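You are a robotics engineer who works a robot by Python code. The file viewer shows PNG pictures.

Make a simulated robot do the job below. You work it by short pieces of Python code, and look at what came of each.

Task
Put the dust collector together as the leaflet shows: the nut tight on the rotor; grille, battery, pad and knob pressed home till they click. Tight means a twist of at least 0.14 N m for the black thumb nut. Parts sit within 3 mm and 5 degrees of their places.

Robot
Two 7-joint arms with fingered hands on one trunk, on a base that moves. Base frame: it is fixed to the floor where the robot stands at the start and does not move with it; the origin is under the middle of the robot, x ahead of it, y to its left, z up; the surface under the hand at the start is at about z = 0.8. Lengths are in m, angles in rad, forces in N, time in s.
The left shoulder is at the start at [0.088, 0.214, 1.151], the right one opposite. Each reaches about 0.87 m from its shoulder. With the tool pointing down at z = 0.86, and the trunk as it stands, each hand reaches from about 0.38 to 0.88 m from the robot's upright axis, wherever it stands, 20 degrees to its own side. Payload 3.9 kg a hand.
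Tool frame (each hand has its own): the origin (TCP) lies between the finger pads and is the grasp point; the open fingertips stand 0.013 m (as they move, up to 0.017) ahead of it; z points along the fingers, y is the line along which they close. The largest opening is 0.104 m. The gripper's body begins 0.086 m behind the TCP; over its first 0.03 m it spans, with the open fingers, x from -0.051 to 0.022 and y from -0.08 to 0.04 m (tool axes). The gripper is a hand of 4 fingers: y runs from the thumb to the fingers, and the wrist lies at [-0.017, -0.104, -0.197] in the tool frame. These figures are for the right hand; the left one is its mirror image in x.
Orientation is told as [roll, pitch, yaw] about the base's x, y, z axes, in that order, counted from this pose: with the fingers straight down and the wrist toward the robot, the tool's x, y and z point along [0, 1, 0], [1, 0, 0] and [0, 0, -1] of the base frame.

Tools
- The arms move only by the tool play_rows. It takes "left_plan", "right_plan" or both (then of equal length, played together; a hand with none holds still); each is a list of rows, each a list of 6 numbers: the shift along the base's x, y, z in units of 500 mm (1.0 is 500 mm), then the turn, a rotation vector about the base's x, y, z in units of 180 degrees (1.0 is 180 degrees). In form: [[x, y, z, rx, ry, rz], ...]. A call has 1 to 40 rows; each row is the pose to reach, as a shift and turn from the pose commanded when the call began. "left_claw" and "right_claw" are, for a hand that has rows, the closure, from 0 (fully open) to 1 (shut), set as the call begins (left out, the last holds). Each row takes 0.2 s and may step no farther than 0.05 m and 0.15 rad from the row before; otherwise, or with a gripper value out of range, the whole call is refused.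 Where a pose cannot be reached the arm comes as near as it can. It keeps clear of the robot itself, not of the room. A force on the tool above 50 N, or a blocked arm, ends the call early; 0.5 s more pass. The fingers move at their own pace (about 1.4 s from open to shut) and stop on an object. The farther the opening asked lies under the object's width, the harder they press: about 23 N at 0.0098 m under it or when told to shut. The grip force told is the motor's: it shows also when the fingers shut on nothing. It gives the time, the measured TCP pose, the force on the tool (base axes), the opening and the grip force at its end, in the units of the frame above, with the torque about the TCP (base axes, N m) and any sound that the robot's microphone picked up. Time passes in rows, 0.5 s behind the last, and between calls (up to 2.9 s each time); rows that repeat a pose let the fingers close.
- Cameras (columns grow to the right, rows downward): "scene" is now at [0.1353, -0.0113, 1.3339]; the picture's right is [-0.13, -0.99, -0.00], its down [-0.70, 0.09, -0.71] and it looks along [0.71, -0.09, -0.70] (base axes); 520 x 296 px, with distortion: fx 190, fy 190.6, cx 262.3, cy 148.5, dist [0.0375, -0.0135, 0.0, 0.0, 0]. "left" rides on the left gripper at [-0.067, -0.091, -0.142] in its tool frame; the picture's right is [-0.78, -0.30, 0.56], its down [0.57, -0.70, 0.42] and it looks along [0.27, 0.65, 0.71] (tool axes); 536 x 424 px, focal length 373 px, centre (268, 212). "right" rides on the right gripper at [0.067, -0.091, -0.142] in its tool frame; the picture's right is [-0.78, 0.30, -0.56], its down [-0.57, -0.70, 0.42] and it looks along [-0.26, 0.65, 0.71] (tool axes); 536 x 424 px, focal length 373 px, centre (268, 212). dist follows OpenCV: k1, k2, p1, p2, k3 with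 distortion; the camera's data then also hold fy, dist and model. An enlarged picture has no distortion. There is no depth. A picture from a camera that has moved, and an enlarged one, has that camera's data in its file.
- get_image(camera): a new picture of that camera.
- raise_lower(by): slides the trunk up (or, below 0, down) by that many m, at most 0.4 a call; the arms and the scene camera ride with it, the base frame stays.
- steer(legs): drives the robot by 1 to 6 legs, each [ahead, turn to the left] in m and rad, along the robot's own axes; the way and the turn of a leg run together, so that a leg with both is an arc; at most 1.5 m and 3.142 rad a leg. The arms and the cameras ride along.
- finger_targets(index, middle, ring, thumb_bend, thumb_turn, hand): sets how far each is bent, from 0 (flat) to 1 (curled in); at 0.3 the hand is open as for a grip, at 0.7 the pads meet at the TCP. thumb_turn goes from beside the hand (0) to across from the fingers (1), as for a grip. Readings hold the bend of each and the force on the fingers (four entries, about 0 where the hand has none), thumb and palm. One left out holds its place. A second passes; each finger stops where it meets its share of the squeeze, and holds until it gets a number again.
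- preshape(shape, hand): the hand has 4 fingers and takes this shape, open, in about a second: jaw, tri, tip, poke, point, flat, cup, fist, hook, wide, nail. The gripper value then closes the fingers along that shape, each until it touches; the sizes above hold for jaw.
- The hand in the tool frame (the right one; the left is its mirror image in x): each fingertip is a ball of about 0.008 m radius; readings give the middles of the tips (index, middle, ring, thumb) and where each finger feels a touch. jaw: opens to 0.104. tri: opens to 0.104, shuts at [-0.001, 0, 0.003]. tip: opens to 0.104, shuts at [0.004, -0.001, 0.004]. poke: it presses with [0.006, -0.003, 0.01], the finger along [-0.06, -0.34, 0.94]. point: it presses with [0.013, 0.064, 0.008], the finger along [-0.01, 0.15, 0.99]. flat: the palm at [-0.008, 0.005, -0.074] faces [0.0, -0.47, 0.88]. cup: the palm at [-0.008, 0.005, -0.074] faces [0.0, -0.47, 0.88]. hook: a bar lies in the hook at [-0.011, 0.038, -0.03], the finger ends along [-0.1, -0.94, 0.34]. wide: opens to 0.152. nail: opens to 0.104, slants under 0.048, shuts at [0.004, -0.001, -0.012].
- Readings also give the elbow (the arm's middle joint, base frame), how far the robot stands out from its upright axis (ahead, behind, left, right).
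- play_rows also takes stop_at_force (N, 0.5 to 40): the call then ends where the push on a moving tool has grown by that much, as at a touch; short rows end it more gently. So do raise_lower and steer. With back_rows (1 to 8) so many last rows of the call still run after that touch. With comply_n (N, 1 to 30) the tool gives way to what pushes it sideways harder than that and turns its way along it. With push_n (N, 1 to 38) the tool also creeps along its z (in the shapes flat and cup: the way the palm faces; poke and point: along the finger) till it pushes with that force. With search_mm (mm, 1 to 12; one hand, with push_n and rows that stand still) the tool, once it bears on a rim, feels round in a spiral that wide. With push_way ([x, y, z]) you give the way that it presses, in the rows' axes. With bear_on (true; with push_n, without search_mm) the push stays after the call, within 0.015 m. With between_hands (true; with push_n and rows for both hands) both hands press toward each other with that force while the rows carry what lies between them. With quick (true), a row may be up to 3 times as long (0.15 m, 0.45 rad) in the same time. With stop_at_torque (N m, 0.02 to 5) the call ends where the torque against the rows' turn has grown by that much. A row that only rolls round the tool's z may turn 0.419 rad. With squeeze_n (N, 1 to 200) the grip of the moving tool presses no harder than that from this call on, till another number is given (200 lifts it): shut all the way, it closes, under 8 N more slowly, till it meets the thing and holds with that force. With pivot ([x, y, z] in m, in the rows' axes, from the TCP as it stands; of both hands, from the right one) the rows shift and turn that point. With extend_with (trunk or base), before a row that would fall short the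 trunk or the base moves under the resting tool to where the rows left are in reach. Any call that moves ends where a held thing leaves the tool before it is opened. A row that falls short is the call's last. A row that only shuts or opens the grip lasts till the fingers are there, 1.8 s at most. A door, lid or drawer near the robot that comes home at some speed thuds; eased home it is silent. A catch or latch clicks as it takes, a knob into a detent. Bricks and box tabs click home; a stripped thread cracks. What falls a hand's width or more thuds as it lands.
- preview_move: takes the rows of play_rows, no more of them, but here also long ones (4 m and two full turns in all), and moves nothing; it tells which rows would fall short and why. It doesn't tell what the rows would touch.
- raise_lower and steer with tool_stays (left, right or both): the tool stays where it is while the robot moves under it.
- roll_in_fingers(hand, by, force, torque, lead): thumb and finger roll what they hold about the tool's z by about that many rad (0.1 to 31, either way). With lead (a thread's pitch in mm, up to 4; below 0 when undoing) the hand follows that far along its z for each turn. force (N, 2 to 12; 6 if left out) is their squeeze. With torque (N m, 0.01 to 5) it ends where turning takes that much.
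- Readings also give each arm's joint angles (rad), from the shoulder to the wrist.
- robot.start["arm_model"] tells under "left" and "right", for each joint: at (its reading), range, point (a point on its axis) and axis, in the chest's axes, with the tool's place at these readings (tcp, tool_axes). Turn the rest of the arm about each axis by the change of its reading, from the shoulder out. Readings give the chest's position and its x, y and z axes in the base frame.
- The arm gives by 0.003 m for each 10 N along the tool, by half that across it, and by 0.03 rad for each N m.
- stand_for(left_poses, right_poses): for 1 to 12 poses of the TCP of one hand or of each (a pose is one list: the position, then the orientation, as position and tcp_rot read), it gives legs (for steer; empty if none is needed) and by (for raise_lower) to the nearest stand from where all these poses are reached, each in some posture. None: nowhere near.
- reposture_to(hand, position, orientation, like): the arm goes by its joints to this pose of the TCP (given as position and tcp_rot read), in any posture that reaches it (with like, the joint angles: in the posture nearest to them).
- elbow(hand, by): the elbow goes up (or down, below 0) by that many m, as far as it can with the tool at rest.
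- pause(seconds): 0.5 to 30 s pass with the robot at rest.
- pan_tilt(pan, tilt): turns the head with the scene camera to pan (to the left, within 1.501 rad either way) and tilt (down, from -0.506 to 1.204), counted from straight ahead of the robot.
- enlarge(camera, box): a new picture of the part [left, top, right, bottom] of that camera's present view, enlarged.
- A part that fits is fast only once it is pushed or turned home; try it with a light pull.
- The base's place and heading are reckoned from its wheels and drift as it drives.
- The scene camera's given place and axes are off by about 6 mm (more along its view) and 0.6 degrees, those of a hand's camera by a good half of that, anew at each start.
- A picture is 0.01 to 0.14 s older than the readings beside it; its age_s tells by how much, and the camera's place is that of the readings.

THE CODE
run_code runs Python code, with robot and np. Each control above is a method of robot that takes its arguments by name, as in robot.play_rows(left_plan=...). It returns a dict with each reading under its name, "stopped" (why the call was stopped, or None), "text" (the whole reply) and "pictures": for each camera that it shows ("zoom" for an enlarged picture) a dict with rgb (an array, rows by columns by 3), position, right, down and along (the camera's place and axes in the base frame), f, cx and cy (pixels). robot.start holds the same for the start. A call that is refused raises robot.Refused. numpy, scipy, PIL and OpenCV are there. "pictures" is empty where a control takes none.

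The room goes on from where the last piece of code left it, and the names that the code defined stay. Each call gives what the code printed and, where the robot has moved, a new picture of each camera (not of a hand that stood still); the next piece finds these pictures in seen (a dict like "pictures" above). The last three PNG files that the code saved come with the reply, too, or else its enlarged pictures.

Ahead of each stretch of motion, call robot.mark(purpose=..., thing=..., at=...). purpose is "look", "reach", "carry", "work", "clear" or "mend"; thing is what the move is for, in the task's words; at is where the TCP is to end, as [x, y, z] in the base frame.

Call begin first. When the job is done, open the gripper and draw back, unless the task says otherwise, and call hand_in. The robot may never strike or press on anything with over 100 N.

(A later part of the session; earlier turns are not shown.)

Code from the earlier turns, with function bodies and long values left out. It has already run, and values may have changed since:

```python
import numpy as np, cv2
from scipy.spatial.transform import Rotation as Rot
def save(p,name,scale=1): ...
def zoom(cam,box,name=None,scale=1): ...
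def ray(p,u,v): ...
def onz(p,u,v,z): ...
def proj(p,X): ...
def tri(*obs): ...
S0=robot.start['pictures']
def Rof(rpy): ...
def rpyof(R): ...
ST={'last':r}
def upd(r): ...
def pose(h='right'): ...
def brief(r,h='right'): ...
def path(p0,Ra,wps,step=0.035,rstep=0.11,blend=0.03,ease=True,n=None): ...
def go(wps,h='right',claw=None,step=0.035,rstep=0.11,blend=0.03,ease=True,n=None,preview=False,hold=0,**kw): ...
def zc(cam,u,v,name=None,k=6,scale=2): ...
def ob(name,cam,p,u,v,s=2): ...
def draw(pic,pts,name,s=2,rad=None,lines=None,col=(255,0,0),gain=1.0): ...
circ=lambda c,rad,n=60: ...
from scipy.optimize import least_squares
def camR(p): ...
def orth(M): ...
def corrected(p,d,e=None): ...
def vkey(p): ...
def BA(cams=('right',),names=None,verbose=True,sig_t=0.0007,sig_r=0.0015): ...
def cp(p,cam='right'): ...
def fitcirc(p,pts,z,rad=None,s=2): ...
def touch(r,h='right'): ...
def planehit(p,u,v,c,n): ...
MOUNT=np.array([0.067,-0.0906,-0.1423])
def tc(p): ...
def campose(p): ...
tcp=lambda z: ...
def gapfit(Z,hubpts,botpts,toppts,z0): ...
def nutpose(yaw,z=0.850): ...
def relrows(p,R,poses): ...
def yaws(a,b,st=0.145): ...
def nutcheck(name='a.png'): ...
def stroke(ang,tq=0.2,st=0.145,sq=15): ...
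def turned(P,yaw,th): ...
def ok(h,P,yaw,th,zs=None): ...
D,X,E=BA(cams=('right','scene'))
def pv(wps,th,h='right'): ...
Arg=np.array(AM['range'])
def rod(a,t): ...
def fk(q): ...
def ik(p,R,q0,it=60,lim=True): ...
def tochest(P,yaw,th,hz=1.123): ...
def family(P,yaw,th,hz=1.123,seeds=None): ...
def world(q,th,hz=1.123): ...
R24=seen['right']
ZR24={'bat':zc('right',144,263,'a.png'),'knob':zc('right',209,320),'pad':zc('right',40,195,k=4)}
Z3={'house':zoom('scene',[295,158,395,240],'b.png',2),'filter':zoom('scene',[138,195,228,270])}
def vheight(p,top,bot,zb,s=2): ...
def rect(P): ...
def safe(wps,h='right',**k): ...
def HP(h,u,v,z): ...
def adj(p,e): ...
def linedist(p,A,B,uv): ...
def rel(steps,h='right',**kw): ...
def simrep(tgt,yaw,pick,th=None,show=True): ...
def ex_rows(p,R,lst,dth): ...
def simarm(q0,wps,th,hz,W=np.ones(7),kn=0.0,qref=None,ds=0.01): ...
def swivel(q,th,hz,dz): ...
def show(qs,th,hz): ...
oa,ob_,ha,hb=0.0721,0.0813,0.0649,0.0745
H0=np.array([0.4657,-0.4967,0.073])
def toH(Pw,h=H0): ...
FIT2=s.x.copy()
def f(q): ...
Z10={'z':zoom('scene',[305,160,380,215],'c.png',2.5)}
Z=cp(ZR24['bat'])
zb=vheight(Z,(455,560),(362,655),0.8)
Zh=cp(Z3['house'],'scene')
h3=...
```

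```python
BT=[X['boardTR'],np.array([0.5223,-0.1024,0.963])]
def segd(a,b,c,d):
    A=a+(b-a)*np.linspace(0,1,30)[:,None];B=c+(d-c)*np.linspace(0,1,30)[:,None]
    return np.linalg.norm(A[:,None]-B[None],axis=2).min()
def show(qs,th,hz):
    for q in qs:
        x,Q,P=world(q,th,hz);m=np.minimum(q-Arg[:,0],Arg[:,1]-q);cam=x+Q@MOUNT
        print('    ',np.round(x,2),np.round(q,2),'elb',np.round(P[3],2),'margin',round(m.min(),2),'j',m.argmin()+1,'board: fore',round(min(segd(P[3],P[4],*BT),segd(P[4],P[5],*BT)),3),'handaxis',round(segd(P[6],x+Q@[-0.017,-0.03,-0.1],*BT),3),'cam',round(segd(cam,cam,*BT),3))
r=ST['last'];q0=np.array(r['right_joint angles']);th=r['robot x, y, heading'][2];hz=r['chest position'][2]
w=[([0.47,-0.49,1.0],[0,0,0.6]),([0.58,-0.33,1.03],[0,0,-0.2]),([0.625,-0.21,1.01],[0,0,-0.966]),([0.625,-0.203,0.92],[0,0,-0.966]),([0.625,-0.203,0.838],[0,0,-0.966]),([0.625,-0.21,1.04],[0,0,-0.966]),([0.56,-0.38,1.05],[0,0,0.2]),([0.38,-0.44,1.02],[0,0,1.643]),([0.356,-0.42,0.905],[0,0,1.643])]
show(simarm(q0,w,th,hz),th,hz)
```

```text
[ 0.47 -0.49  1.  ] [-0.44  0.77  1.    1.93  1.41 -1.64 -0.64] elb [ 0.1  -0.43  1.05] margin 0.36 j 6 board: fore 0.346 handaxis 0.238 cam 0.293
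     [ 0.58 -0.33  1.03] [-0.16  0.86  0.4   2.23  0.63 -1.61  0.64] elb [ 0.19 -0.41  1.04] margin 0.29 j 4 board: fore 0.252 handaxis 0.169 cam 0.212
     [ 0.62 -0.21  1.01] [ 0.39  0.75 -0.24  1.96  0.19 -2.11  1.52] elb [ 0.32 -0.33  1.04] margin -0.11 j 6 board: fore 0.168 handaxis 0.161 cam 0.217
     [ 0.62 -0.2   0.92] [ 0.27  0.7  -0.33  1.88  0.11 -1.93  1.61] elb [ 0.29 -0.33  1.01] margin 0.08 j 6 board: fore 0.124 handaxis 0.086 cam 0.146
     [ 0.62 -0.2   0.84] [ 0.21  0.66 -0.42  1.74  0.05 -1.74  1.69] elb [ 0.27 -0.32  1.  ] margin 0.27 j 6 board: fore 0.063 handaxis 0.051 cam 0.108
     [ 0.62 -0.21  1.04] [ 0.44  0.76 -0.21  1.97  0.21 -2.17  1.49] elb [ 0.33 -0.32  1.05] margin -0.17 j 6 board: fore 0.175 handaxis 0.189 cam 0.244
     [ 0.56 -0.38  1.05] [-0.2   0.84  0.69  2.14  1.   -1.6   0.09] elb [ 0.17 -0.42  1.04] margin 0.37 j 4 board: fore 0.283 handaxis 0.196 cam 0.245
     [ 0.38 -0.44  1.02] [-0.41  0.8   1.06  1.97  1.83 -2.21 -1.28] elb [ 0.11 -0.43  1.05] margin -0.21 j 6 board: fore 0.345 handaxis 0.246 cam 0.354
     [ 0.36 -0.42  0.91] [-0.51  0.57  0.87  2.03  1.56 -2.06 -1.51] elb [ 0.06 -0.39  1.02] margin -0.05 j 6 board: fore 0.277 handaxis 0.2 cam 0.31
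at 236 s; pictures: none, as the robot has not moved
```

```python
w=[([0.58,-0.33,1.03],[0,0,-0.2]),([0.625,-0.21,1.0],[0,0,-0.966]),([0.625,-0.203,0.92],[0,0,-0.966]),([0.625,-0.203,0.838],[0,0,-0.966]),([0.625,-0.21,0.98],[0,0,-0.966]),([0.59,-0.33,1.04],[0,0,0]),([0.39,-0.44,1.0],[0,0,1.643]),([0.356,-0.42,0.905],[0,0,1.643]),
([0.39,-0.42,1.01],[0,0,1.3]),([0.56,-0.2,1.03],[0,0,-0.3]),([0.585,-0.02,0.95],[0,-0.3,-1.5]),([0.585,-0.02,0.83],[0,-0.3,-1.5]),([0.585,-0.02,1.03],[0,-0.3,-1.4]),([0.55,-0.35,1.04],[0,0,-0.3]),([0.37,-0.5,1.0],[0,0,0.07]),([0.363,-0.505,0.92],[0,0,0.07])]
for dz in [0.1,0.15]:
    print(dz);show(simarm(q0,w,th,hz+dz),th,hz+dz)
```

```text
0.1
     [ 0.58 -0.33  1.03] [-0.15  0.5   0.32  2.13  0.32 -1.48  0.42] elb [ 0.16 -0.34  1.07] margin 0.39 j 4 board: fore 0.261 handaxis 0.169 cam 0.212
     [ 0.62 -0.21  1.  ] [ 0.23  0.26 -0.05  1.77 -0.36 -1.81  1.24] elb [ 0.25 -0.23  1.06] margin 0.19 j 6 board: fore 0.186 handaxis 0.152 cam 0.209
     [ 0.62 -0.2   0.92] [ 0.16  0.23 -0.1   1.62 -0.39 -1.63  1.35] elb [ 0.23 -0.23  1.05] margin 0.38 j 6 board: fore 0.137 handaxis 0.086 cam 0.146
     [ 0.62 -0.2   0.84] [ 0.14  0.22 -0.15  1.41 -0.4  -1.43  1.48] elb [ 0.22 -0.22  1.05] margin 0.57 j 6 board: fore 0.069 handaxis 0.051 cam 0.108
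     [ 0.62 -0.21  0.98] [ 0.21  0.26 -0.06  1.74 -0.37 -1.77  1.26] elb [ 0.24 -0.23  1.05] margin 0.24 j 6 board: fore 0.176 handaxis 0.134 cam 0.192
     [ 0.59 -0.33  1.04] [-0.14  0.57  0.37  2.1   0.51 -1.45  0.24] elb [ 0.17 -0.35  1.08] margin 0.41 j 4 board: fore 0.266 handaxis 0.179 cam 0.223
     [ 0.39 -0.44  1.  ] [-0.52  0.76  0.79  1.87  1.64 -1.93 -1.55] elb [ 0.09 -0.42  1.15] margin 0.08 j 6 board: fore 0.331 handaxis 0.227 cam 0.336
     [ 0.36 -0.42  0.91] [-0.58  0.62  0.63  1.86  1.48 -1.78 -1.71] elb [ 0.05 -0.4   1.13] margin 0.23 j 6 board: fore 0.277 handaxis 0.2 cam 0.31
     [ 0.39 -0.42  1.01] [-0.57  0.63  0.86  2.03  1.58 -1.79 -1.25] elb [ 0.05 -0.4   1.14] margin 0.22 j 6 board: fore 0.344 handaxis 0.232 cam 0.339
     [ 0.56 -0.2   1.03] [-0.06  0.32 -0.02  2.23 -0.08 -1.65  0.68] elb [ 0.17 -0.28  1.05] margin 0.29 j 4 board: fore 0.254 handaxis 0.168 cam 0.211
     [ 0.58 -0.02  0.95] [ 0.59 -0.17 -0.24  0.98 -0.78 -2.1   2.04] elb [ 0.28 -0.07  1.1 ] margin -0.09 j 6 board: fore 0.214 handaxis 0.163 cam 0.265
     [ 0.58 -0.02  0.83] [ 0.72 -0.2  -0.21  0.44 -0.64 -1.8   2.35] elb [ 0.3  -0.05  1.12] margin 0.2 j 2 board: fore 0.194 handaxis 0.153 cam 0.248
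     [ 0.58 -0.02  1.03] [ 0.59 -0.13 -0.29  1.23 -0.85 -2.2   1.78] elb [ 0.29 -0.08  1.1 ] margin -0.2 j 6 board: fore 0.227 handaxis 0.209 cam 0.302
     [ 0.55 -0.35  1.04] [-0.19  0.42  0.39  2.21  0.25 -1.55  0.43] elb [ 0.14 -0.32  1.06] margin 0.3 j 4 board: fore 0.28 handaxis 0.181 cam 0.226
     [ 0.37 -0.5   1.  ] [-0.69  0.3   0.95  2.22  1.05 -1.34 -0.41] elb [-0.02 -0.33  1.11] margin 0.29 j 4 board: fore 0.403 handaxis 0.298 cam 0.336
     [ 0.36 -0.5   0.92] [-0.67  0.22  0.86  2.07  0.98 -1.2  -0.56] elb [-0.01 -0.31  1.1 ] margin 0.44 j 4 board: fore 0.37 handaxis 0.279 cam 0.308
0.15
     [ 0.58 -0.33  1.03] [-0.16  0.38  0.31  2.05  0.22 -1.36  0.35] elb [ 0.15 -0.31  1.11] margin 0.47 j 4 board: fore 0.267 handaxis 0.169 cam 0.212
     [ 0.62 -0.21  1.  ] [ 0.2   0.1   0.04  1.66 -0.52 -1.64  1.19] elb [ 0.23 -0.19  1.1 ] margin 0.37 j 6 board: fore 0.202 handaxis 0.152 cam 0.209
     [ 0.62 -0.2   0.92] [ 0.16  0.09  0.    1.47 -0.53 -1.46  1.33] elb [ 0.21 -0.19  1.09] margin 0.49 j 2 board: fore 0.145 handaxis 0.086 cam 0.146
     [ 0.62 -0.2   0.84] [ 0.17  0.1  -0.03  1.21 -0.55 -1.26  1.48] elb [ 0.22 -0.19  1.09] margin 0.5 j 2 board: fore 0.073 handaxis 0.051 cam 0.108
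     [ 0.62 -0.21  0.98] [ 0.18  0.1   0.03  1.62 -0.52 -1.59  1.22] elb [ 0.22 -0.19  1.09] margin 0.41 j 6 board: fore 0.19 handaxis 0.134 cam 0.192
     [ 0.59 -0.33  1.04] [-0.15  0.46  0.34  2.03  0.42 -1.35  0.17] elb [ 0.16 -0.33  1.12] margin 0.49 j 4 board: fore 0.273 handaxis 0.179 cam 0.223
     [ 0.39 -0.44  1.  ] [-0.53  0.76  0.68  1.79  1.59 -1.82 -1.65] elb [ 0.08 -0.42  1.2 ] margin 0.19 j 6 board: fore 0.331 handaxis 0.227 cam 0.336
     [ 0.36 -0.42  0.91] [-0.56  0.64  0.52  1.74  1.45 -1.66 -1.79] elb [ 0.06 -0.4   1.18] margin 0.34 j 6 board: fore 0.277 handaxis 0.2 cam 0.31
     [ 0.39 -0.42  1.01] [-0.6   0.63  0.75  1.96  1.53 -1.68 -1.34] elb [ 0.05 -0.4   1.19] margin 0.33 j 6 board: fore 0.344 handaxis 0.232 cam 0.339
     [ 0.56 -0.2   1.03] [-0.11  0.13  0.01  2.13 -0.22 -1.49  0.57] elb [ 0.14 -0.23  1.08] margin 0.39 j 4 board: fore 0.265 handaxis 0.168 cam 0.211
     [ 0.58 -0.02  0.95] [ 0.61 -0.27 -0.04  0.8  -0.95 -1.93  2.11] elb [ 0.27 -0.05  1.15] margin 0.08 j 6 board: fore 0.24 handaxis 0.163 cam 0.265
     [ 0.38 -0.06  0.94] [-0.11 -0.12 -0.56  1.72 -0.7  -2.25  2.05] elb [ 0.11 -0.15  1.09] margin -0.24 j 6 board: fore 0.273 handaxis 0.189 cam 0.193
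     [ 0.58 -0.02  1.03] [ 1.75 -0.49 -0.33 -0.92  0.02 -1.29  2.29] elb [0.26 0.09 1.39] margin -0.95 j 4 board: fore 0.325 handaxis 0.209 cam 0.302
     [ 0.55 -0.35  1.04] [ 1.61  0.2  -0.55 -1.82 -0.49  0.81  1.36] elb [ 0.41 -0.04  1.42] margin -1.85 j 4 board: fore 0.291 handaxis 0.181 cam 0.226
     [ 0.37 -0.5   1.  ] [ 1.    0.67 -0.57 -1.68 -0.59  1.6   0.85] elb [ 0.42 -0.23  1.29] margin -1.72 j 4 board: fore 0.342 handaxis 0.298 cam 0.336
     [ 0.36 -0.5   0.92] [ 0.85  0.65 -0.4  -1.49 -0.5   1.47  0.78] elb [ 0.4  -0.24  1.25] margin -1.52 j 4 board: fore 0.317 handaxis 0.279 cam 0.308
at 236 s; pictures: none, as the robot has not moved
```

```python
def pvw(w,dz=0,dth=0,start=None):
    p,R=pose();rows=[]
    Zr=Rot.from_rotvec([0,0,-dth]).as_matrix()
    for P_,rp in w:
        rows.append(np.r_[(Zr@np.array(P_)-[0,0,dz]-p)/0.5,Rot.from_matrix(Zr@Rof(rp)@R.T).as_rotvec()/np.pi].tolist())
    try: return robot.preview_move(right_plan=rows)['text'].split('\n')[0][:170]
    except robot.Refused as e: return 'refused '+str(e)
w1=[([0.47,-0.49,1.0],[0,0,0.65]),([0.58,-0.33,1.02],[0,0,-0.1]),([0.625,-0.21,0.99],[0,0,-0.8]),([0.625,-0.203,0.92],[0,0,-0.966]),([0.625,-0.203,0.838],[0,0,-0.966]),([0.625,-0.203,0.92],[0,0,-0.966]),([0.625,-0.21,0.99],[0,0,-0.8]),([0.59,-0.33,1.04],[0,0,0]),([0.42,-0.45,1.0],[0,0,1.2]),([0.356,-0.42,0.95],[0,0,1.643]),([0.356,-0.42,0.90],[0,0,1.643])]
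w2=[([0.42,-0.44,1.01],[0,0,1.2]),([0.56,-0.25,1.03],[0,0,0]),([0.57,-0.03,0.99],[0,-0.2,-1.0]),([0.585,-0.02,0.83],[0,-0.3,-1.5])]
for dz in [0,0.05,0.1]: print(dz,pvw(w1,dz),'\n   ',pvw(w1+w2,dz))
```

```text
0 every row is in reach 
    every row is in reach
0.05 every row is in reach 
    every row is in reach
0.1 every row is in reach 
    every row is in reach
at 236 s; pictures: scene
```

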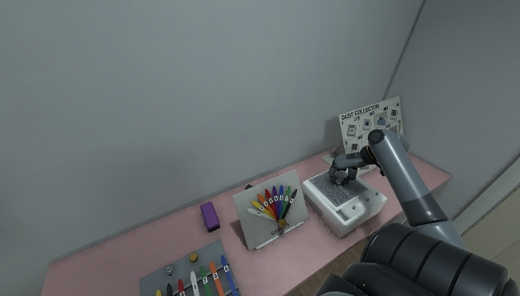

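```python
robot.mark(purpose="clear",thing="grille",at=[0.47,-0.49,0.98])
r=upd(robot.play_rows(right_plan=[[0,0,-0.0012/.5,0,0,0]]*2+[[0,0,z/.5,0,0,0] for z in (0.0,0.012,0.035,0.06)],right_claw=0.56));brief(r)
robot.mark(purpose="reach",thing="battery",at=[0.625,-0.203,0.838])
Yb=[0,0,-0.966]
r=safe([([0.49,-0.47,1.01],[0,0,0.55]),([0.58,-0.33,1.025],[0,0,-0.1]),([0.62,-0.21,1.0],[0,0,-0.8]),([0.624,-0.203,0.915],Yb)],step=0.033,blend=0.035)
show([np.array(r['right_joint angles'])],th,hz)
R40=robot.get_image(camera='right')['pictures']['right']
u,v=proj(cp(R40),[0.625,-0.203,0.825]);ZR40=zc('right',u,v,'a.png',k=3)
```

```text
t 237.9 stopped: None
  position [0.4652, -0.4995, 0.9664]; tcp_rot [0.01, -0.009, 0.702]; ft_force [0.3, 0.0, -0.3]; moment [0.01, 0.0, -0.01]; finger_gap 0.0458; gripper_force 0.0; finger forces [0.0, 0.0, 0.0, 0.0, 0.0, 0.0]; joint angles [-0.433, 0.759, 0.965, 1.836, 1.443, -1.639, -0.813]; elbow [0.1039, -0.4234, 1.0494]
  | right joints allow a turn about the tool's z of: [2.269, -2.443]
  | chest position: [-0.0004, -0.0004, 1.2219]
t 242.0 stopped: None
  position [0.6231, -0.2027, 0.9119]; tcp_rot [0.0, 0.002, -0.961]; ft_force [-0.4, 0.5, 0.7]; moment [-0.03, -0.03, -0.03]; finger_gap 0.0458; gripper_force 0.0; finger forces [0.0, 0.0, 0.0, 0.0, 0.0, 0.0]; joint angles [0.257, 0.672, -0.323, 1.869, 0.075, -1.909, 1.588]; elbow [0.2823, -0.3208, 1.0065]
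  | right joints allow a turn about the tool's z of: [0.175, -4.712]
  | chest position: [-0.0009, 0.0005, 1.222]
     [ 0.62 -0.2   0.91] [ 0.26  0.67 -0.32  1.87  0.08 -1.91  1.59] elb [ 0.28 -0.32  1.01] margin 0.1 j 6 board: fore 0.119 handaxis 0.081 cam 0.14
at 242 s; pictures: scene, right, a.png
```

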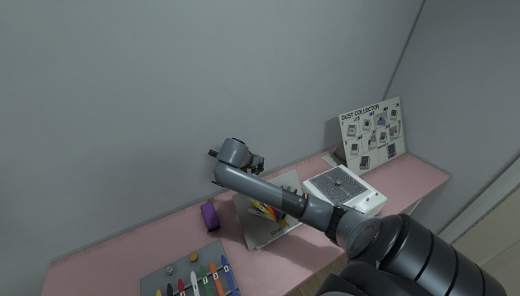

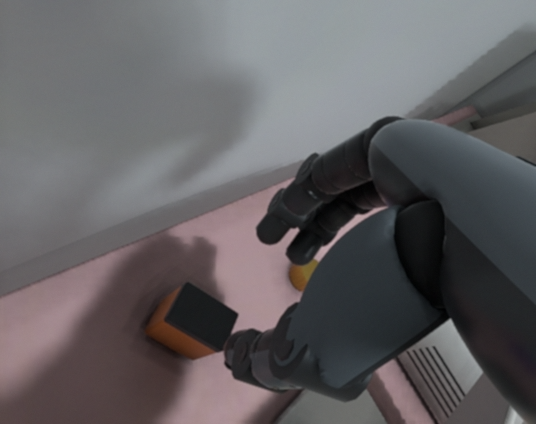

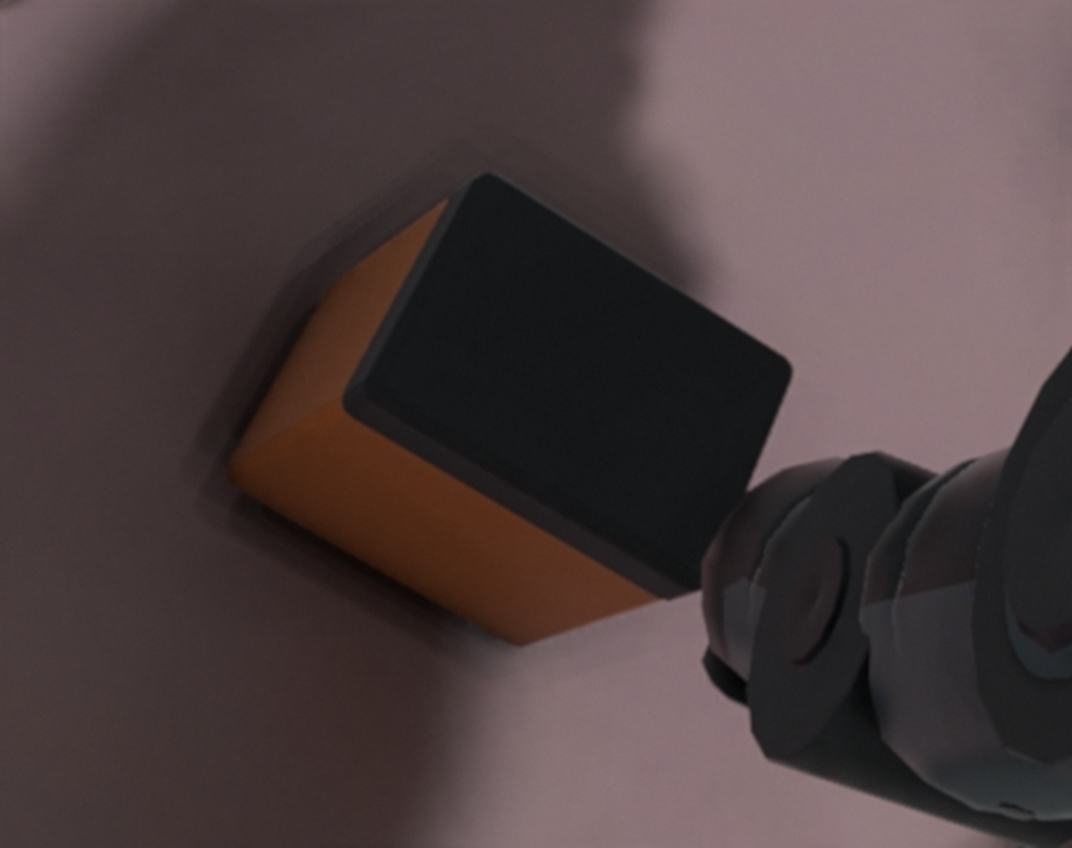

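```python
q=np.array(r['right_joint angles']);x,Q,P=world(q,th,hz);A=fk(q)[3]@Rot.from_rotvec([0,0,th]).as_matrix().T
print(np.round(P,3));print('j6 axis',A[5],'j5',A[4])
Zs=cp(zoom('scene',[190,125,330,215]),'scene')
draw(Zs,list(P[3:])+[P[5]+A[5]*k for k in (-0.08,-0.04,0.04,0.08)],'a.png',s=2,gain=1.5,lines=[[P[3],P[4],P[5],P[6],x],BT,[P[5]-A[5]*0.08,P[5]+A[5]*0.08]])
Z=cp(ZR40)
for z in [0.842,0.845]: print(rect([onz(Z,u/2,v/2,z) for u,v in [(488,170),(795,366),(692,592),(356,392)]]))
print([np.round(onz(Z,u/2,v/2,0.8),4) for u,v in [(226,472),(524,648)]],vheight(Z,(356,392),(226,472),0.8))
```

```text
[[ 0.113 -0.125  1.222]
 [ 0.138 -0.19   1.223]
 [ 0.174 -0.235  1.157]
 [ 0.281 -0.321  1.006]
 [ 0.371 -0.253  1.013]
 [ 0.55  -0.127  1.109]
 [ 0.569 -0.154  1.065]]
j6 axis [ 0.47108796 -0.64499733  0.60170972] j5 [0.65109663 0.71446728 0.25614387]
(array([ 0.6267, -0.2019,  0.842 ]), 0.0263, 0.0394, -1.005, -0.966)
(array([ 0.6268, -0.2003,  0.845 ]), 0.0259, 0.0389, -1.005, -0.966)
[array([ 0.636 , -0.1806,  0.8   ]), array([ 0.6034, -0.2026,  0.8   ])] 0.8396331505654795
at 242 s; pictures: a.png
```

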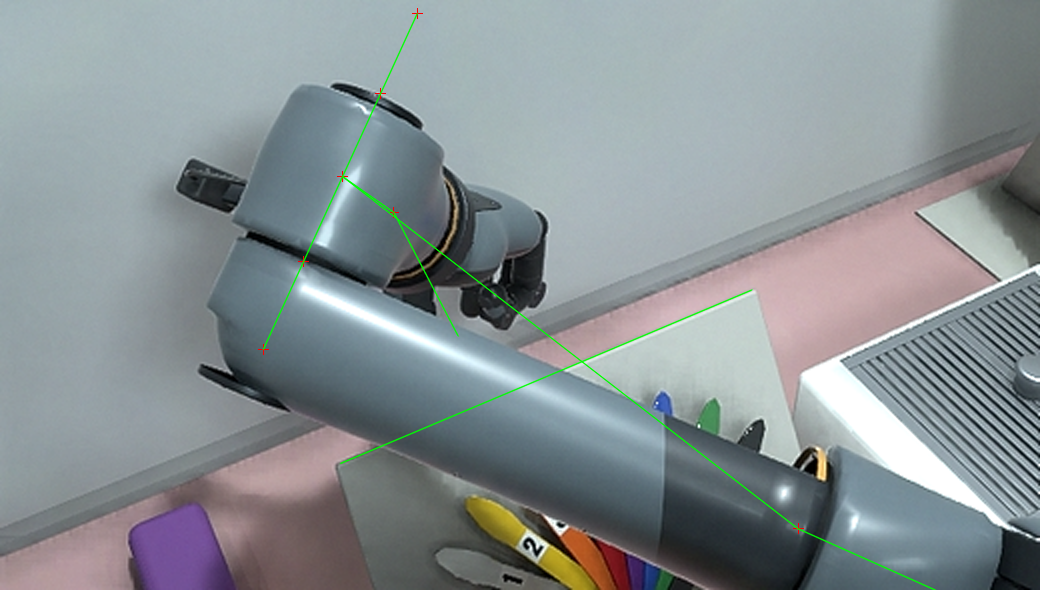

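```python
bTR=X['boardTR'];bTL=BT[1];bBR=X['boardBR'];bdn=bBR-bTR
BP=np.array([bTR+(bTL-bTR)*a+bdn*b for a in np.linspace(0,1,40) for b in np.linspace(0,1,25)])
def capd(a,b,rad,pts=BP):
    d=b-a;t=np.clip((pts-a)@d/(d@d+1e-12),0,1);return np.linalg.norm(pts-a-t[:,None]*d,axis=1).min()-rad
def clear(q,th,hz):
    x,Q,P=world(q,th,hz);A=fk(q)[3]@Rot.from_rotvec([0,0,th]).as_matrix().T
    e=P[5]-0.075*A[5];cam=x+Q@MOUNT
    return dict(fore=round(min(capd(P[4],e,0.042),capd(P[3],P[4],0.055)),3),wrist=round(capd(P[5]-0.09*A[5],P[5]+0.03*A[5],0.043),3),hand=round(capd(P[5],x+Q@[-0.017,-0.04,-0.11],0.042),3),cam=round(capd(cam,cam+Q@[0,-0.02,-0.02],0.025),3))
bc=np.array([0.6262,-0.2022,0.836])
for roll in [0,0.2,-0.2]:
  for pit in [0,0.2]:
    Rg=Rof([0,0,-0.975])@Rot.from_rotvec([0,roll,0]).as_matrix()@Rot.from_rotvec([pit,0,0]).as_matrix()
    qg=simarm(q,[(bc,rpyof(Rg))],th,hz)[-1]
    print('roll',roll,'pitch',pit,'wrist',np.round(world(qg,th,hz)[2][5],3))
    for dz in [0,0.08,0.15,0.22]:
        qq=swivel(qg,th,hz,dz) if dz else qg;print('   ',dz,np.round(qq,2),clear(qq,th,hz))
```

```text
roll 0 pitch 0 wrist [ 0.554 -0.125  1.033]
    0 [ 0.21  0.63 -0.4   1.72  0.02 -1.74  1.67] {'fore': np.float64(-0.01), 'wrist': np.float64(-0.009), 'hand': np.float64(0.01), 'cam': np.float64(0.083)}
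    0.08 [ 0.37  1.   -0.75  1.81  0.4  -1.68  2.  ] {'fore': np.float64(-0.004), 'wrist': np.float64(-0.005), 'hand': np.float64(0.01), 'cam': np.float64(0.083)}
    0.15 [ 0.64  1.2  -1.13  1.86  0.62 -1.55  2.22] {'fore': np.float64(0.005), 'wrist': np.float64(0.003), 'hand': np.float64(0.01), 'cam': np.float64(0.083)}
    0.22 [ 1.06  1.29 -1.65  1.89  0.8  -1.38  2.4 ] {'fore': np.float64(0.013), 'wrist': np.float64(0.009), 'hand': np.float64(0.01), 'cam': np.float64(0.083)}
roll 0 pitch 0.2 wrist [ 0.577 -0.159  1.049]
    0 [ 0.22  0.61 -0.27  1.71  0.2  -1.75  1.57] {'fore': np.float64(0.009), 'wrist': np.float64(0.006), 'hand': np.float64(0.026), 'cam': np.float64(0.102)}
    0.08 [ 0.33  1.   -0.61  1.78  0.58 -1.62  1.89] {'fore': np.float64(0.014), 'wrist': np.float64(0.008), 'hand': np.float64(0.026), 'cam': np.float64(0.102)}
    0.15 [ 0.56  1.23 -0.97  1.83  0.8  -1.46  2.08] {'fore': np.float64(0.017), 'wrist': np.float64(0.015), 'hand': np.float64(0.026), 'cam': np.float64(0.102)}
    0.22 [ 0.97  1.35 -1.49  1.86  0.96 -1.27  2.23] {'fore': np.float64(0.021), 'wrist': np.float64(0.02), 'hand': np.float64(0.026), 'cam': np.float64(0.102)}
roll 0.2 pitch 0 wrist [ 0.522 -0.147  1.025]
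    0 [ 0.08  0.63 -0.35  1.83 -0.05 -1.57  1.77] {'fore': np.float64(-0.001), 'wrist': np.float64(-0.003), 'hand': np.float64(-0.016), 'cam': np.float64(0.059)}
    0.08 [ 0.21  1.02 -0.66  1.9   0.25 -1.52  2.11] {'fore': np.float64(0.014), 'wrist': np.float64(0.007), 'hand': np.float64(-0.016), 'cam': np.float64(0.059)}
    0.15 [ 0.46  1.25 -1.02  1.94  0.44 -1.42  2.35] {'fore': np.float64(0.023), 'wrist': np.float64(0.011), 'hand': np.float64(-0.016), 'cam': np.float64(0.059)}
    0.22 [ 0.9   1.38 -1.56  1.98  0.57 -1.28  2.56] {'fore': np.float64(0.03), 'wrist': np.float64(0.014), 'hand': np.float64(-0.016), 'cam': np.float64(0.059)}
roll 0.2 pitch 0.2 wrist [ 0.542 -0.183  1.042]
    0 [ 0.08  0.61 -0.21  1.83  0.16 -1.56  1.63] {'fore': np.float64(0.008), 'wrist': np.float64(0.004), 'hand': np.float64(0.0), 'cam': np.float64(0.079)}
    0.08 [ 0.16  1.01 -0.5   1.89  0.46 -1.44  1.96] {'fore': np.float64(0.016), 'wrist': np.float64(0.014), 'hand': np.float64(0.0), 'cam': np.float64(0.079)}
    0.15 [ 0.35  1.26 -0.81  1.93  0.62 -1.3   2.17] {'fore': np.float64(0.022), 'wrist': np.float64(0.019), 'hand': np.float64(0.0), 'cam': np.float64(0.079)}
    0.22 [ 0.75  1.43 -1.33  1.96  0.73 -1.13  2.37] {'fore': np.float64(0.028), 'wrist': np.float64(0.022), 'hand': np.float64(0.0), 'cam': np.float64(0.079)}
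roll -0.2 pitch 0 wrist [ 0.586 -0.103  1.032]
    0 [ 0.34  0.62 -0.47  1.58  0.07 -1.88  1.58] {'fore': np.float64(-0.014), 'wrist': np.float64(0.012), 'hand': np.float64(0.034), 'cam': np.float64(0.107)}
    0.08 [ 0.53  0.96 -0.87  1.68  0.52 -1.8   1.91] {'fore': np.float64(-0.004), 'wrist': np.float64(-0.001), 'hand': np.float64(0.034), 'cam': np.float64(0.107)}
    0.15 [ 0.82  1.14 -1.27  1.74  0.79 -1.66  2.11] {'fore': np.float64(0.0), 'wrist': np.float64(-0.002), 'hand': np.float64(0.034), 'cam': np.float64(0.107)}
    0.22 [ 1.22  1.18 -1.78  1.77  1.01 -1.46  2.26] {'fore': np.float64(0.003), 'wrist': np.float64(0.002), 'hand': np.float64(0.034), 'cam': np.float64(0.107)}
roll -0.2 pitch 0.2 wrist [ 0.612 -0.135  1.049]
    0 [ 0.36  0.6  -0.35  1.55  0.23 -1.89  1.51] {'fore': np.float64(0.005), 'wrist': np.float64(0.028), 'hand': np.float64(0.05), 'cam': np.float64(0.125)}
    0.08 [ 0.52  0.97 -0.75  1.64  0.7  -1.76  1.83] {'fore': np.float64(0.023), 'wrist': np.float64(0.016), 'hand': np.float64(0.05), 'cam': np.float64(0.125)}
    0.15 [ 0.78  1.16 -1.15  1.69  0.96 -1.59  1.99] {'fore': np.float64(0.026), 'wrist': np.float64(0.017), 'hand': np.float64(0.05), 'cam': np.float64(0.125)}
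    0.22 [ 1.18  1.23 -1.68  1.72  1.18 -1.37  2.11] {'fore': np.float64(0.027), 'wrist': np.float64(0.02), 'hand': np.float64(0.05), 'cam': np.float64(0.125)}
at 242 s; pictures: none, as the robot has not moved
```

```python
wn=np.array([np.cos(0.072),np.sin(0.072),0]);w0=np.array([0.7205,-0.524,0.8])@wn
def caps(q,th,hz,gap=0.045):
    x,Q,P=world(q,th,hz);A=fk(q)[3]@Rot.from_rotvec([0,0,th]).as_matrix().T
    T=lambda *v:x+Q@np.array(v);ax=Q@np.array([0,0.6,0.8]);g=gap/2
    return dict(fore=(P[4],P[5]-0.075*A[5],0.042),elb=(P[3],P[4],0.055),wrist=(P[5]-0.085*A[5],P[5]+0.015*A[5],0.043),flange=(P[5],P[5]+0.055*ax,0.041),palm=(P[5]+0.1*ax,P[5]+0.15*ax,0.036),
      thumb=(T(0.005,-0.035,-0.085),T(0,-g-0.02,-0.04),0.02),cam=(T(*MOUNT),T(0.067,-0.107,-0.16),0.022),
      idx=(T(0.013,0.03,-0.085),T(0.013,g+0.022,-0.04),0.011),mid=(T(-0.011,0.03,-0.085),T(-0.011,g+0.022,-0.04),0.011),ring=(T(-0.038,0.025,-0.085),T(-0.036,0.028,-0.045),0.012))
def clear(q,th,hz):
    c=caps(q,th,hz);b={k:capd(*v) for k,v in c.items()};w={k:w0-max(v[0]@wn,v[1]@wn)-v[2] for k,v in c.items()}
    kb=min(b,key=b.get);kw=min(w,key=w.get);return b[kb],kb,w[kw],kw
res=[]
for yaw in [-0.975,0.596]:
  for roll in [-0.6,-0.45,-0.3,-0.15,0,0.15]:
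    for pit in [0,0.1,0.2]:
        Rg=Rof([0,0,yaw])@Rot.from_rotvec([0,roll,0]).as_matrix()@Rot.from_rotvec([pit,0,0]).as_matrix()
        qg=simarm(q,[(np.r_[bc[:2],0.838],rpyof(Rg))],th,hz,ds=0.02)[-1]
        qq=qg
        for dz in [0,0.07,0.14,0.21]:
            if dz: qq=swivel(qq,th,hz,0.07)
            cs=[clear(qq,th,hz+k) for k in (0,0.03,0.06)];b=min(cs,key=lambda c:c[0])
            res.append((round(min(b[0],cs[0][2]+0.008),3),yaw,roll,pit,dz,round(b[0],3),b[1],round(cs[0][2],3),cs[0][3],np.round(qq,2)))
for pit in [0,0.1,0.2]:
  for yaw in [-0.975,0.596]:
    for x_ in sorted([x for x in res if x[3]==pit and x[1]==yaw],key=lambda x:-x[0])[:4]: print(*x_)
```

```text
0.009 -0.975 0 0 0.21 0.009 wrist 0.026 idx [ 0.97  1.29 -1.54  1.89  0.77 -1.42  2.36]
0.005 -0.975 -0.3 0 0.14 0.005 wrist 0.002 cam [ 0.85  1.08 -1.27  1.66  0.83 -1.73  2.02]
0.005 -0.975 -0.3 0 0.21 0.005 wrist 0.002 cam [ 1.22  1.12 -1.75  1.69  1.08 -1.54  2.16]
0.003 -0.975 -0.15 0 0.21 0.003 wrist 0.018 cam [ 1.09  1.22 -1.63  1.8   0.92 -1.49  2.26]
0.005 0.596 0.15 0 0 0.005 cam 0.012 ring [ 0.01  1.07 -0.22  1.79  1.19 -0.85  0.  ]
0.005 0.596 0.15 0 0.07 0.005 cam 0.012 ring [ 0.14  1.34 -0.52  1.81  1.33 -0.6   0.11]
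0.005 0.596 0.15 0 0.14 0.005 cam 0.012 ring [ 0.56  1.55 -1.11  1.84  1.46 -0.35  0.2 ]
0.005 0.596 0.15 0 0.21 0.005 cam 0.012 ring [ 1.42  1.53 -2.15  1.84  1.63 -0.07  0.24]
0.015 -0.975 0 0.1 0.21 0.015 wrist 0.025 idx [ 0.92  1.32 -1.45  1.88  0.84 -1.36  2.28]
0.011 -0.975 -0.15 0.1 0.21 0.011 wrist 0.01 cam [ 1.07  1.24 -1.58  1.79  1.   -1.44  2.19]
0.009 -0.975 0 0.1 0.14 0.009 wrist 0.025 idx [ 0.55  1.19 -0.97  1.85  0.68 -1.53  2.12]
0.006 -0.975 -0.15 0.1 0.14 0.006 wrist 0.01 cam [ 0.7   1.15 -1.09  1.75  0.8  -1.63  2.05]
0.013 0.596 0.15 0.1 0 0.013 cam 0.005 ring [ 0.08  1.01 -0.21  1.75  1.16 -1.02 -0.01]
0.013 0.596 0.15 0.1 0.07 0.013 cam 0.005 ring [ 0.2   1.28 -0.5   1.77  1.33 -0.78  0.09]
0.013 0.596 0.15 0.1 0.14 0.013 cam 0.005 ring [ 0.54  1.49 -1.01  1.79  1.5  -0.54  0.15]
0.013 0.596 0.15 0.1 0.21 0.014 cam 0.005 ring [ 1.28  1.53 -1.91  1.8   1.74 -0.28  0.12]
0.021 -0.975 0 0.2 0.21 0.021 wrist 0.021 cam [ 0.88  1.34 -1.38  1.86  0.94 -1.31  2.2 ]
0.016 -0.975 0 0.2 0.14 0.016 wrist 0.021 cam [ 0.52  1.2  -0.9   1.83  0.77 -1.49  2.05]
0.012 -0.975 0.15 0.2 0.07 0.012 flange 0.027 idx [ 0.18  0.97 -0.49  1.86  0.46 -1.51  1.91]
0.012 -0.975 0.15 0.2 0.14 0.012 flange 0.027 idx [ 0.36  1.23 -0.79  1.91  0.65 -1.37  2.12]
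0.012 0.596 0 0.2 0 0.012 cam 0.004 ring [ 0.14  1.01 -0.3   1.78  0.96 -1.12  0.1 ]
0.012 0.596 0 0.2 0.07 0.012 cam 0.004 ring [ 0.28  1.28 -0.61  1.81  1.11 -0.9   0.24]
0.012 0.596 0 0.2 0.14 0.012 cam 0.004 ring [ 0.64  1.47 -1.12  1.84  1.22 -0.66  0.37]
0.012 0.596 0 0.2 0.21 0.013 cam 0.004 ring [ 1.33  1.5  -1.98  1.84  1.28 -0.4   0.53]
at 242 s; pictures: none, as the robot has not moved
```

```python
res=[]
for dh in [0,0.1,0.18]:
 qh=simarm(q,[(pose()[0],ST['last']['right_tcp_rot'])],th,hz+dh,ds=0.02)[-1]
 for yaw in [-0.975,-1.2]:
  for roll in [-0.12,0,0.12]:
    for pit in [0,0.12]:
        Rg=Rof([0,0,yaw])@Rot.from_rotvec([0,roll,0]).as_matrix()@Rot.from_rotvec([pit,0,0]).as_matrix()
        qq=simarm(qh,[(np.r_[bc[:2],0.840],rpyof(Rg))],th,hz+dh,ds=0.02)[-1]
        for dz in [0,0.07,0.14,0.21,0.28]:
            if dz: qq=swivel(qq,th,hz+dh,0.07)
            if np.minimum(qq-Arg[:,0],Arg[:,1]-qq).min()<0.1: continue
            cs=[clear(qq,th,hz+dh+k) for k in (0,0.03)];b=min(cs,key=lambda c:c[0])
            res.append((round(min(b[0],cs[0][2]+0.008),3),dh,yaw,roll,pit,dz,round(b[0],3),b[1],round(cs[0][2],3),cs[0][3],np.round(qq,2)))
for dh in [0,0.1,0.18]:
  for pit in [0,0.12]:
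    for x_ in sorted([x for x in res if x[4]==pit and x[1]==dh],key=lambda x:-x[0])[:3]: print(*x_)
```

```text
0.014 0 -0.975 0 0 0.28 0.014 flange 0.026 idx [ 1.45  1.25 -2.12  1.91  0.92 -1.22  2.53]
0.013 0 -0.975 -0.12 0 0.28 0.013 wrist 0.022 cam [ 1.51  1.17 -2.16  1.84  1.08 -1.26  2.42]
0.013 0 -1.2 0 0 0.28 0.013 wrist 0.012 cam [ 1.45  1.19 -2.08  1.84  1.1  -1.31  2.64]
0.023 0 -0.975 0 0.12 0.28 0.023 wrist 0.024 idx [ 1.41  1.31 -2.04  1.9   1.   -1.14  2.41]
0.02 0 -0.975 -0.12 0.12 0.28 0.02 wrist 0.012 cam [ 1.5   1.22 -2.11  1.82  1.17 -1.18  2.31]
0.018 0 -0.975 0 0.12 0.21 0.018 wrist 0.024 idx [ 0.91  1.33 -1.42  1.88  0.86 -1.36  2.26]
0.014 0.1 -0.975 -0.12 0 0.21 0.014 wrist 0.022 cam [ 1.2   1.   -2.02  1.58  0.95 -1.2   2.45]
0.014 0.1 -0.975 0 0 0.21 0.014 flange 0.026 idx [ 1.13  1.08 -1.97  1.66  0.79 -1.17  2.57]
0.014 0.1 -1.2 0 0 0.21 0.014 wrist 0.012 cam [ 1.15  1.02 -1.95  1.59  0.96 -1.25  2.67]
0.024 0.1 -0.975 0 0.12 0.21 0.024 wrist 0.024 idx [ 1.1   1.13 -1.89  1.65  0.86 -1.08  2.46]
0.02 0.1 -0.975 -0.12 0.12 0.21 0.022 wrist 0.012 cam [ 1.18  1.05 -1.95  1.57  1.03 -1.12  2.34]
0.018 0.1 -0.975 0 0.12 0.14 0.018 wrist 0.024 idx [ 0.67  1.1  -1.31  1.62  0.67 -1.28  2.25]
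0.014 0.18 -0.975 0 0 0.14 0.014 flange 0.026 idx [ 0.89  0.9  -1.81  1.36  0.68 -1.11  2.52]
0.013 0.18 -1.2 0 0 0.14 0.013 wrist 0.012 cam [ 0.94  0.83 -1.83  1.28  0.87 -1.18  2.63]
0.012 0.18 -0.975 -0.12 0 0.14 0.012 wrist 0.022 cam [ 0.96  0.83 -1.88  1.28  0.85 -1.14  2.41]
0.023 0.18 -0.975 0 0.12 0.14 0.023 wrist 0.024 idx [ 0.86  0.94 -1.73  1.36  0.75 -1.02  2.41]
0.019 0.18 -0.975 -0.12 0.12 0.14 0.019 wrist 0.012 cam [ 0.94  0.87 -1.81  1.28  0.93 -1.07  2.29]
0.016 0.18 -1.2 0.12 0.12 0.14 0.016 flange 0.024 cam [ 0.81  0.95 -1.67  1.38  0.71 -1.07  2.66]
at 242 s; pictures: none, as the robot has not moved
```

```python
r=upd(robot.elbow(hand="right",by=0.28));brief(r)
q=np.array(r['right_joint angles']);hz=r['chest position'][2]
Rg=Rof([0,0,-0.975])@Rot.from_rotvec([0.07,0,0]).as_matrix()
for z in [0.87,0.837]:
    qq=simarm(q,[(np.r_[bc[:2],z],rpyof(Rg))],th,hz)[-1];print(z,np.round(qq,2),{k:round(capd(*v),3) for k,v in caps(qq,th,hz).items()},clear(qq,th,hz)[2:])
Zs=cp(zoom('scene',[190,125,330,215]),'scene');c=caps(q,th,hz)
draw(Zs,[],'a.png',s=2,gain=1.5,lines=[[v[0],v[1]] for v in c.values()]+[BT])
```

```text
t 244.5 stopped: None
  position [0.6243, -0.2027, 0.9118]; tcp_rot [0.002, 0.002, -0.961]; ft_force [-0.3, 0.3, -0.4]; moment [0.01, 0.01, -0.02]; finger_gap 0.0458; gripper_force 0.0; finger forces [0.1, 0.0, 0.0, 0.0, 0.0, 0.0]; joint angles [1.415, 1.422, -1.89, 2.046, 0.949, -1.381, 2.377]; elbow [0.3655, -0.3724, 1.2839]
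  | chest position: [-0.0012, 0.0006, 1.2227]
0.87 [ 1.35  1.37 -1.9   1.96  0.97 -1.28  2.39] {'fore': np.float64(0.047), 'elb': np.float64(0.2), 'wrist': np.float64(0.046), 'flange': np.float64(0.041), 'palm': np.float64(0.032), 'thumb': np.float64(0.065), 'cam': np.float64(0.105), 'idx': np.float64(0.114), 'mid': np.float64(0.093), 'ring': np.float64(0.066)} (np.float64(0.02504663625226756), 'idx')
0.837 [ 1.3   1.31 -1.92  1.9   0.93 -1.23  2.43] {'fore': np.float64(0.019), 'elb': np.float64(0.178), 'wrist': np.float64(0.016), 'flange': np.float64(0.019), 'palm': np.float64(0.027), 'thumb': np.float64(0.074), 'cam': np.float64(0.093), 'idx': np.float64(0.12), 'mid': np.float64(0.101), 'ring': np.float64(0.076)} (np.float64(0.025046642052856127), 'idx')
at 245 s; pictures: scene, a.png
```

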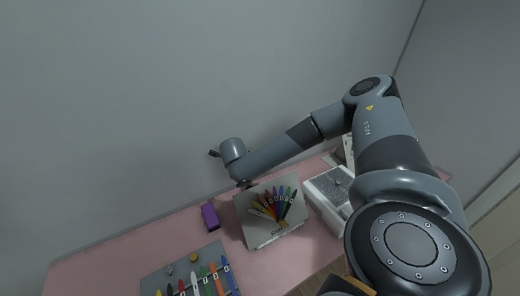

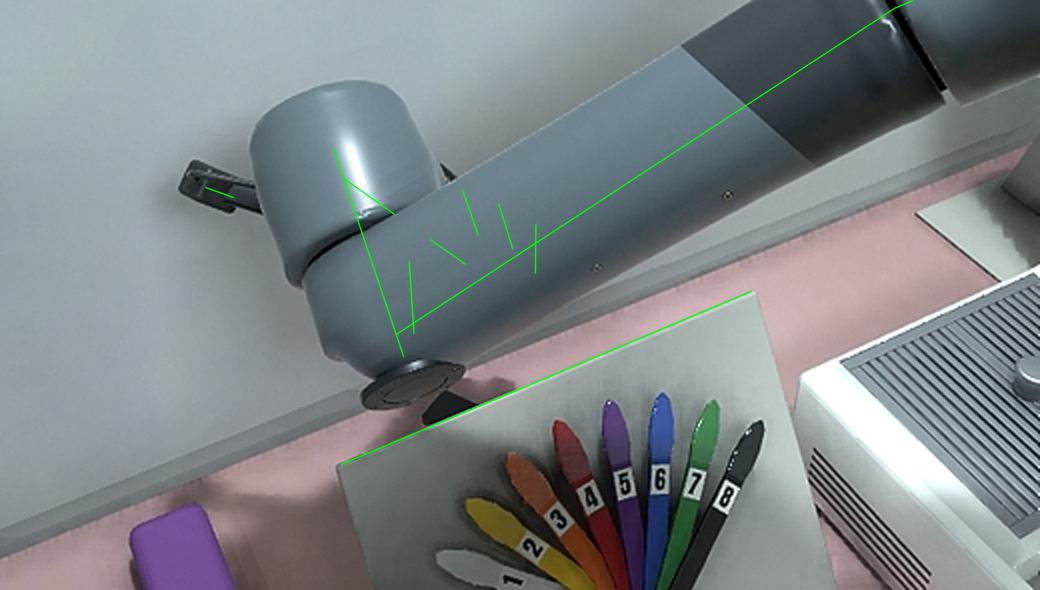

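```python
Rn=robot.get_image(camera='right')['pictures']['right'];Zn=zc('right',*proj(cp(Rn),[0.625,-0.203,0.825]),'a.png',k=3)
print(campose(R40)[0],campose(Rn)[0],pose()[0])
t=np.array([0.6267,-0.2021,0.837])-Rg@np.array([-0.001,-0.001,0])
r=safe([(t+[0,0,0.05],Rg),(t+[0,0,0.025],Rg)],step=0.02,blend=0.01)
r=safe([(t,Rg)],step=0.005,ease=False,stop_at_force=3);touch(r)
q=np.array(r['right_joint angles']);print(clear(q,th,r['chest position'][2]))
ZR41=zc('right',255,290,k=2.5);draw(cp(ZR41),[[0.6267,-0.2021,0.841]],'a.png',gain=1.8);zoom('scene',[190,125,330,215],'b.png',2);
```

```text
[ 0.62513481 -0.20217615  0.91368444] [ 0.6247725  -0.20378891  0.91283117] [ 0.6243 -0.2027  0.9118]
t 246.0 stopped: None
  position [0.6288, -0.2023, 0.8629]; tcp_rot [-0.002, 0.064, -0.977]; ft_force [-0.6, 0.1, 0.5]; moment [-0.02, 0.01, 0.02]; finger_gap 0.0458; gripper_force 0.0; finger forces [0.1, 0.0, 0.0, 0.1, 0.1, 0.0]; joint angles [1.356, 1.346, -1.922, 1.937, 0.963, -1.264, 2.4]; elbow [0.3795, -0.3613, 1.2602]
  | right joints allow a turn about the tool's z of: [1.571, -6.283]
  | chest position: [-0.0007, -0.0002, 1.223]
t 247.7 stopped: None
  position [0.6285, -0.2017, 0.8361]; tcp_rot [0.007, 0.071, -0.977]; ft_force [-0.1, 0.3, -1.0]; moment [0.02, -0.02, 0.01]; finger_gap 0.0458; gripper_force 0.1; finger forces [0.1, 0.0, 0.0, 0.0, 0.1, 0.0]; joint angles [1.302, 1.304, -1.927, 1.892, 0.925, -1.222, 2.431]; elbow [0.3843, -0.3564, 1.2501]
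  | right joints allow a turn about the tool's z of: [1.222, -6.283]
  | chest position: [-0.0007, -0.0002, 1.223]
['right_fingertips: [[0.01, 0.0304, 0.0041], [-0.0111, 0.0313, 0.0041], [-0.0299, -0.0071, -0.0536], [-0.0006, -0.0315, 0.0034]]']
(np.float64(0.015994271069759564), 'wrist', np.float64(0.023776865491098597), 'idx')
at 248 s; pictures: scene, right, a.png, b.png
```

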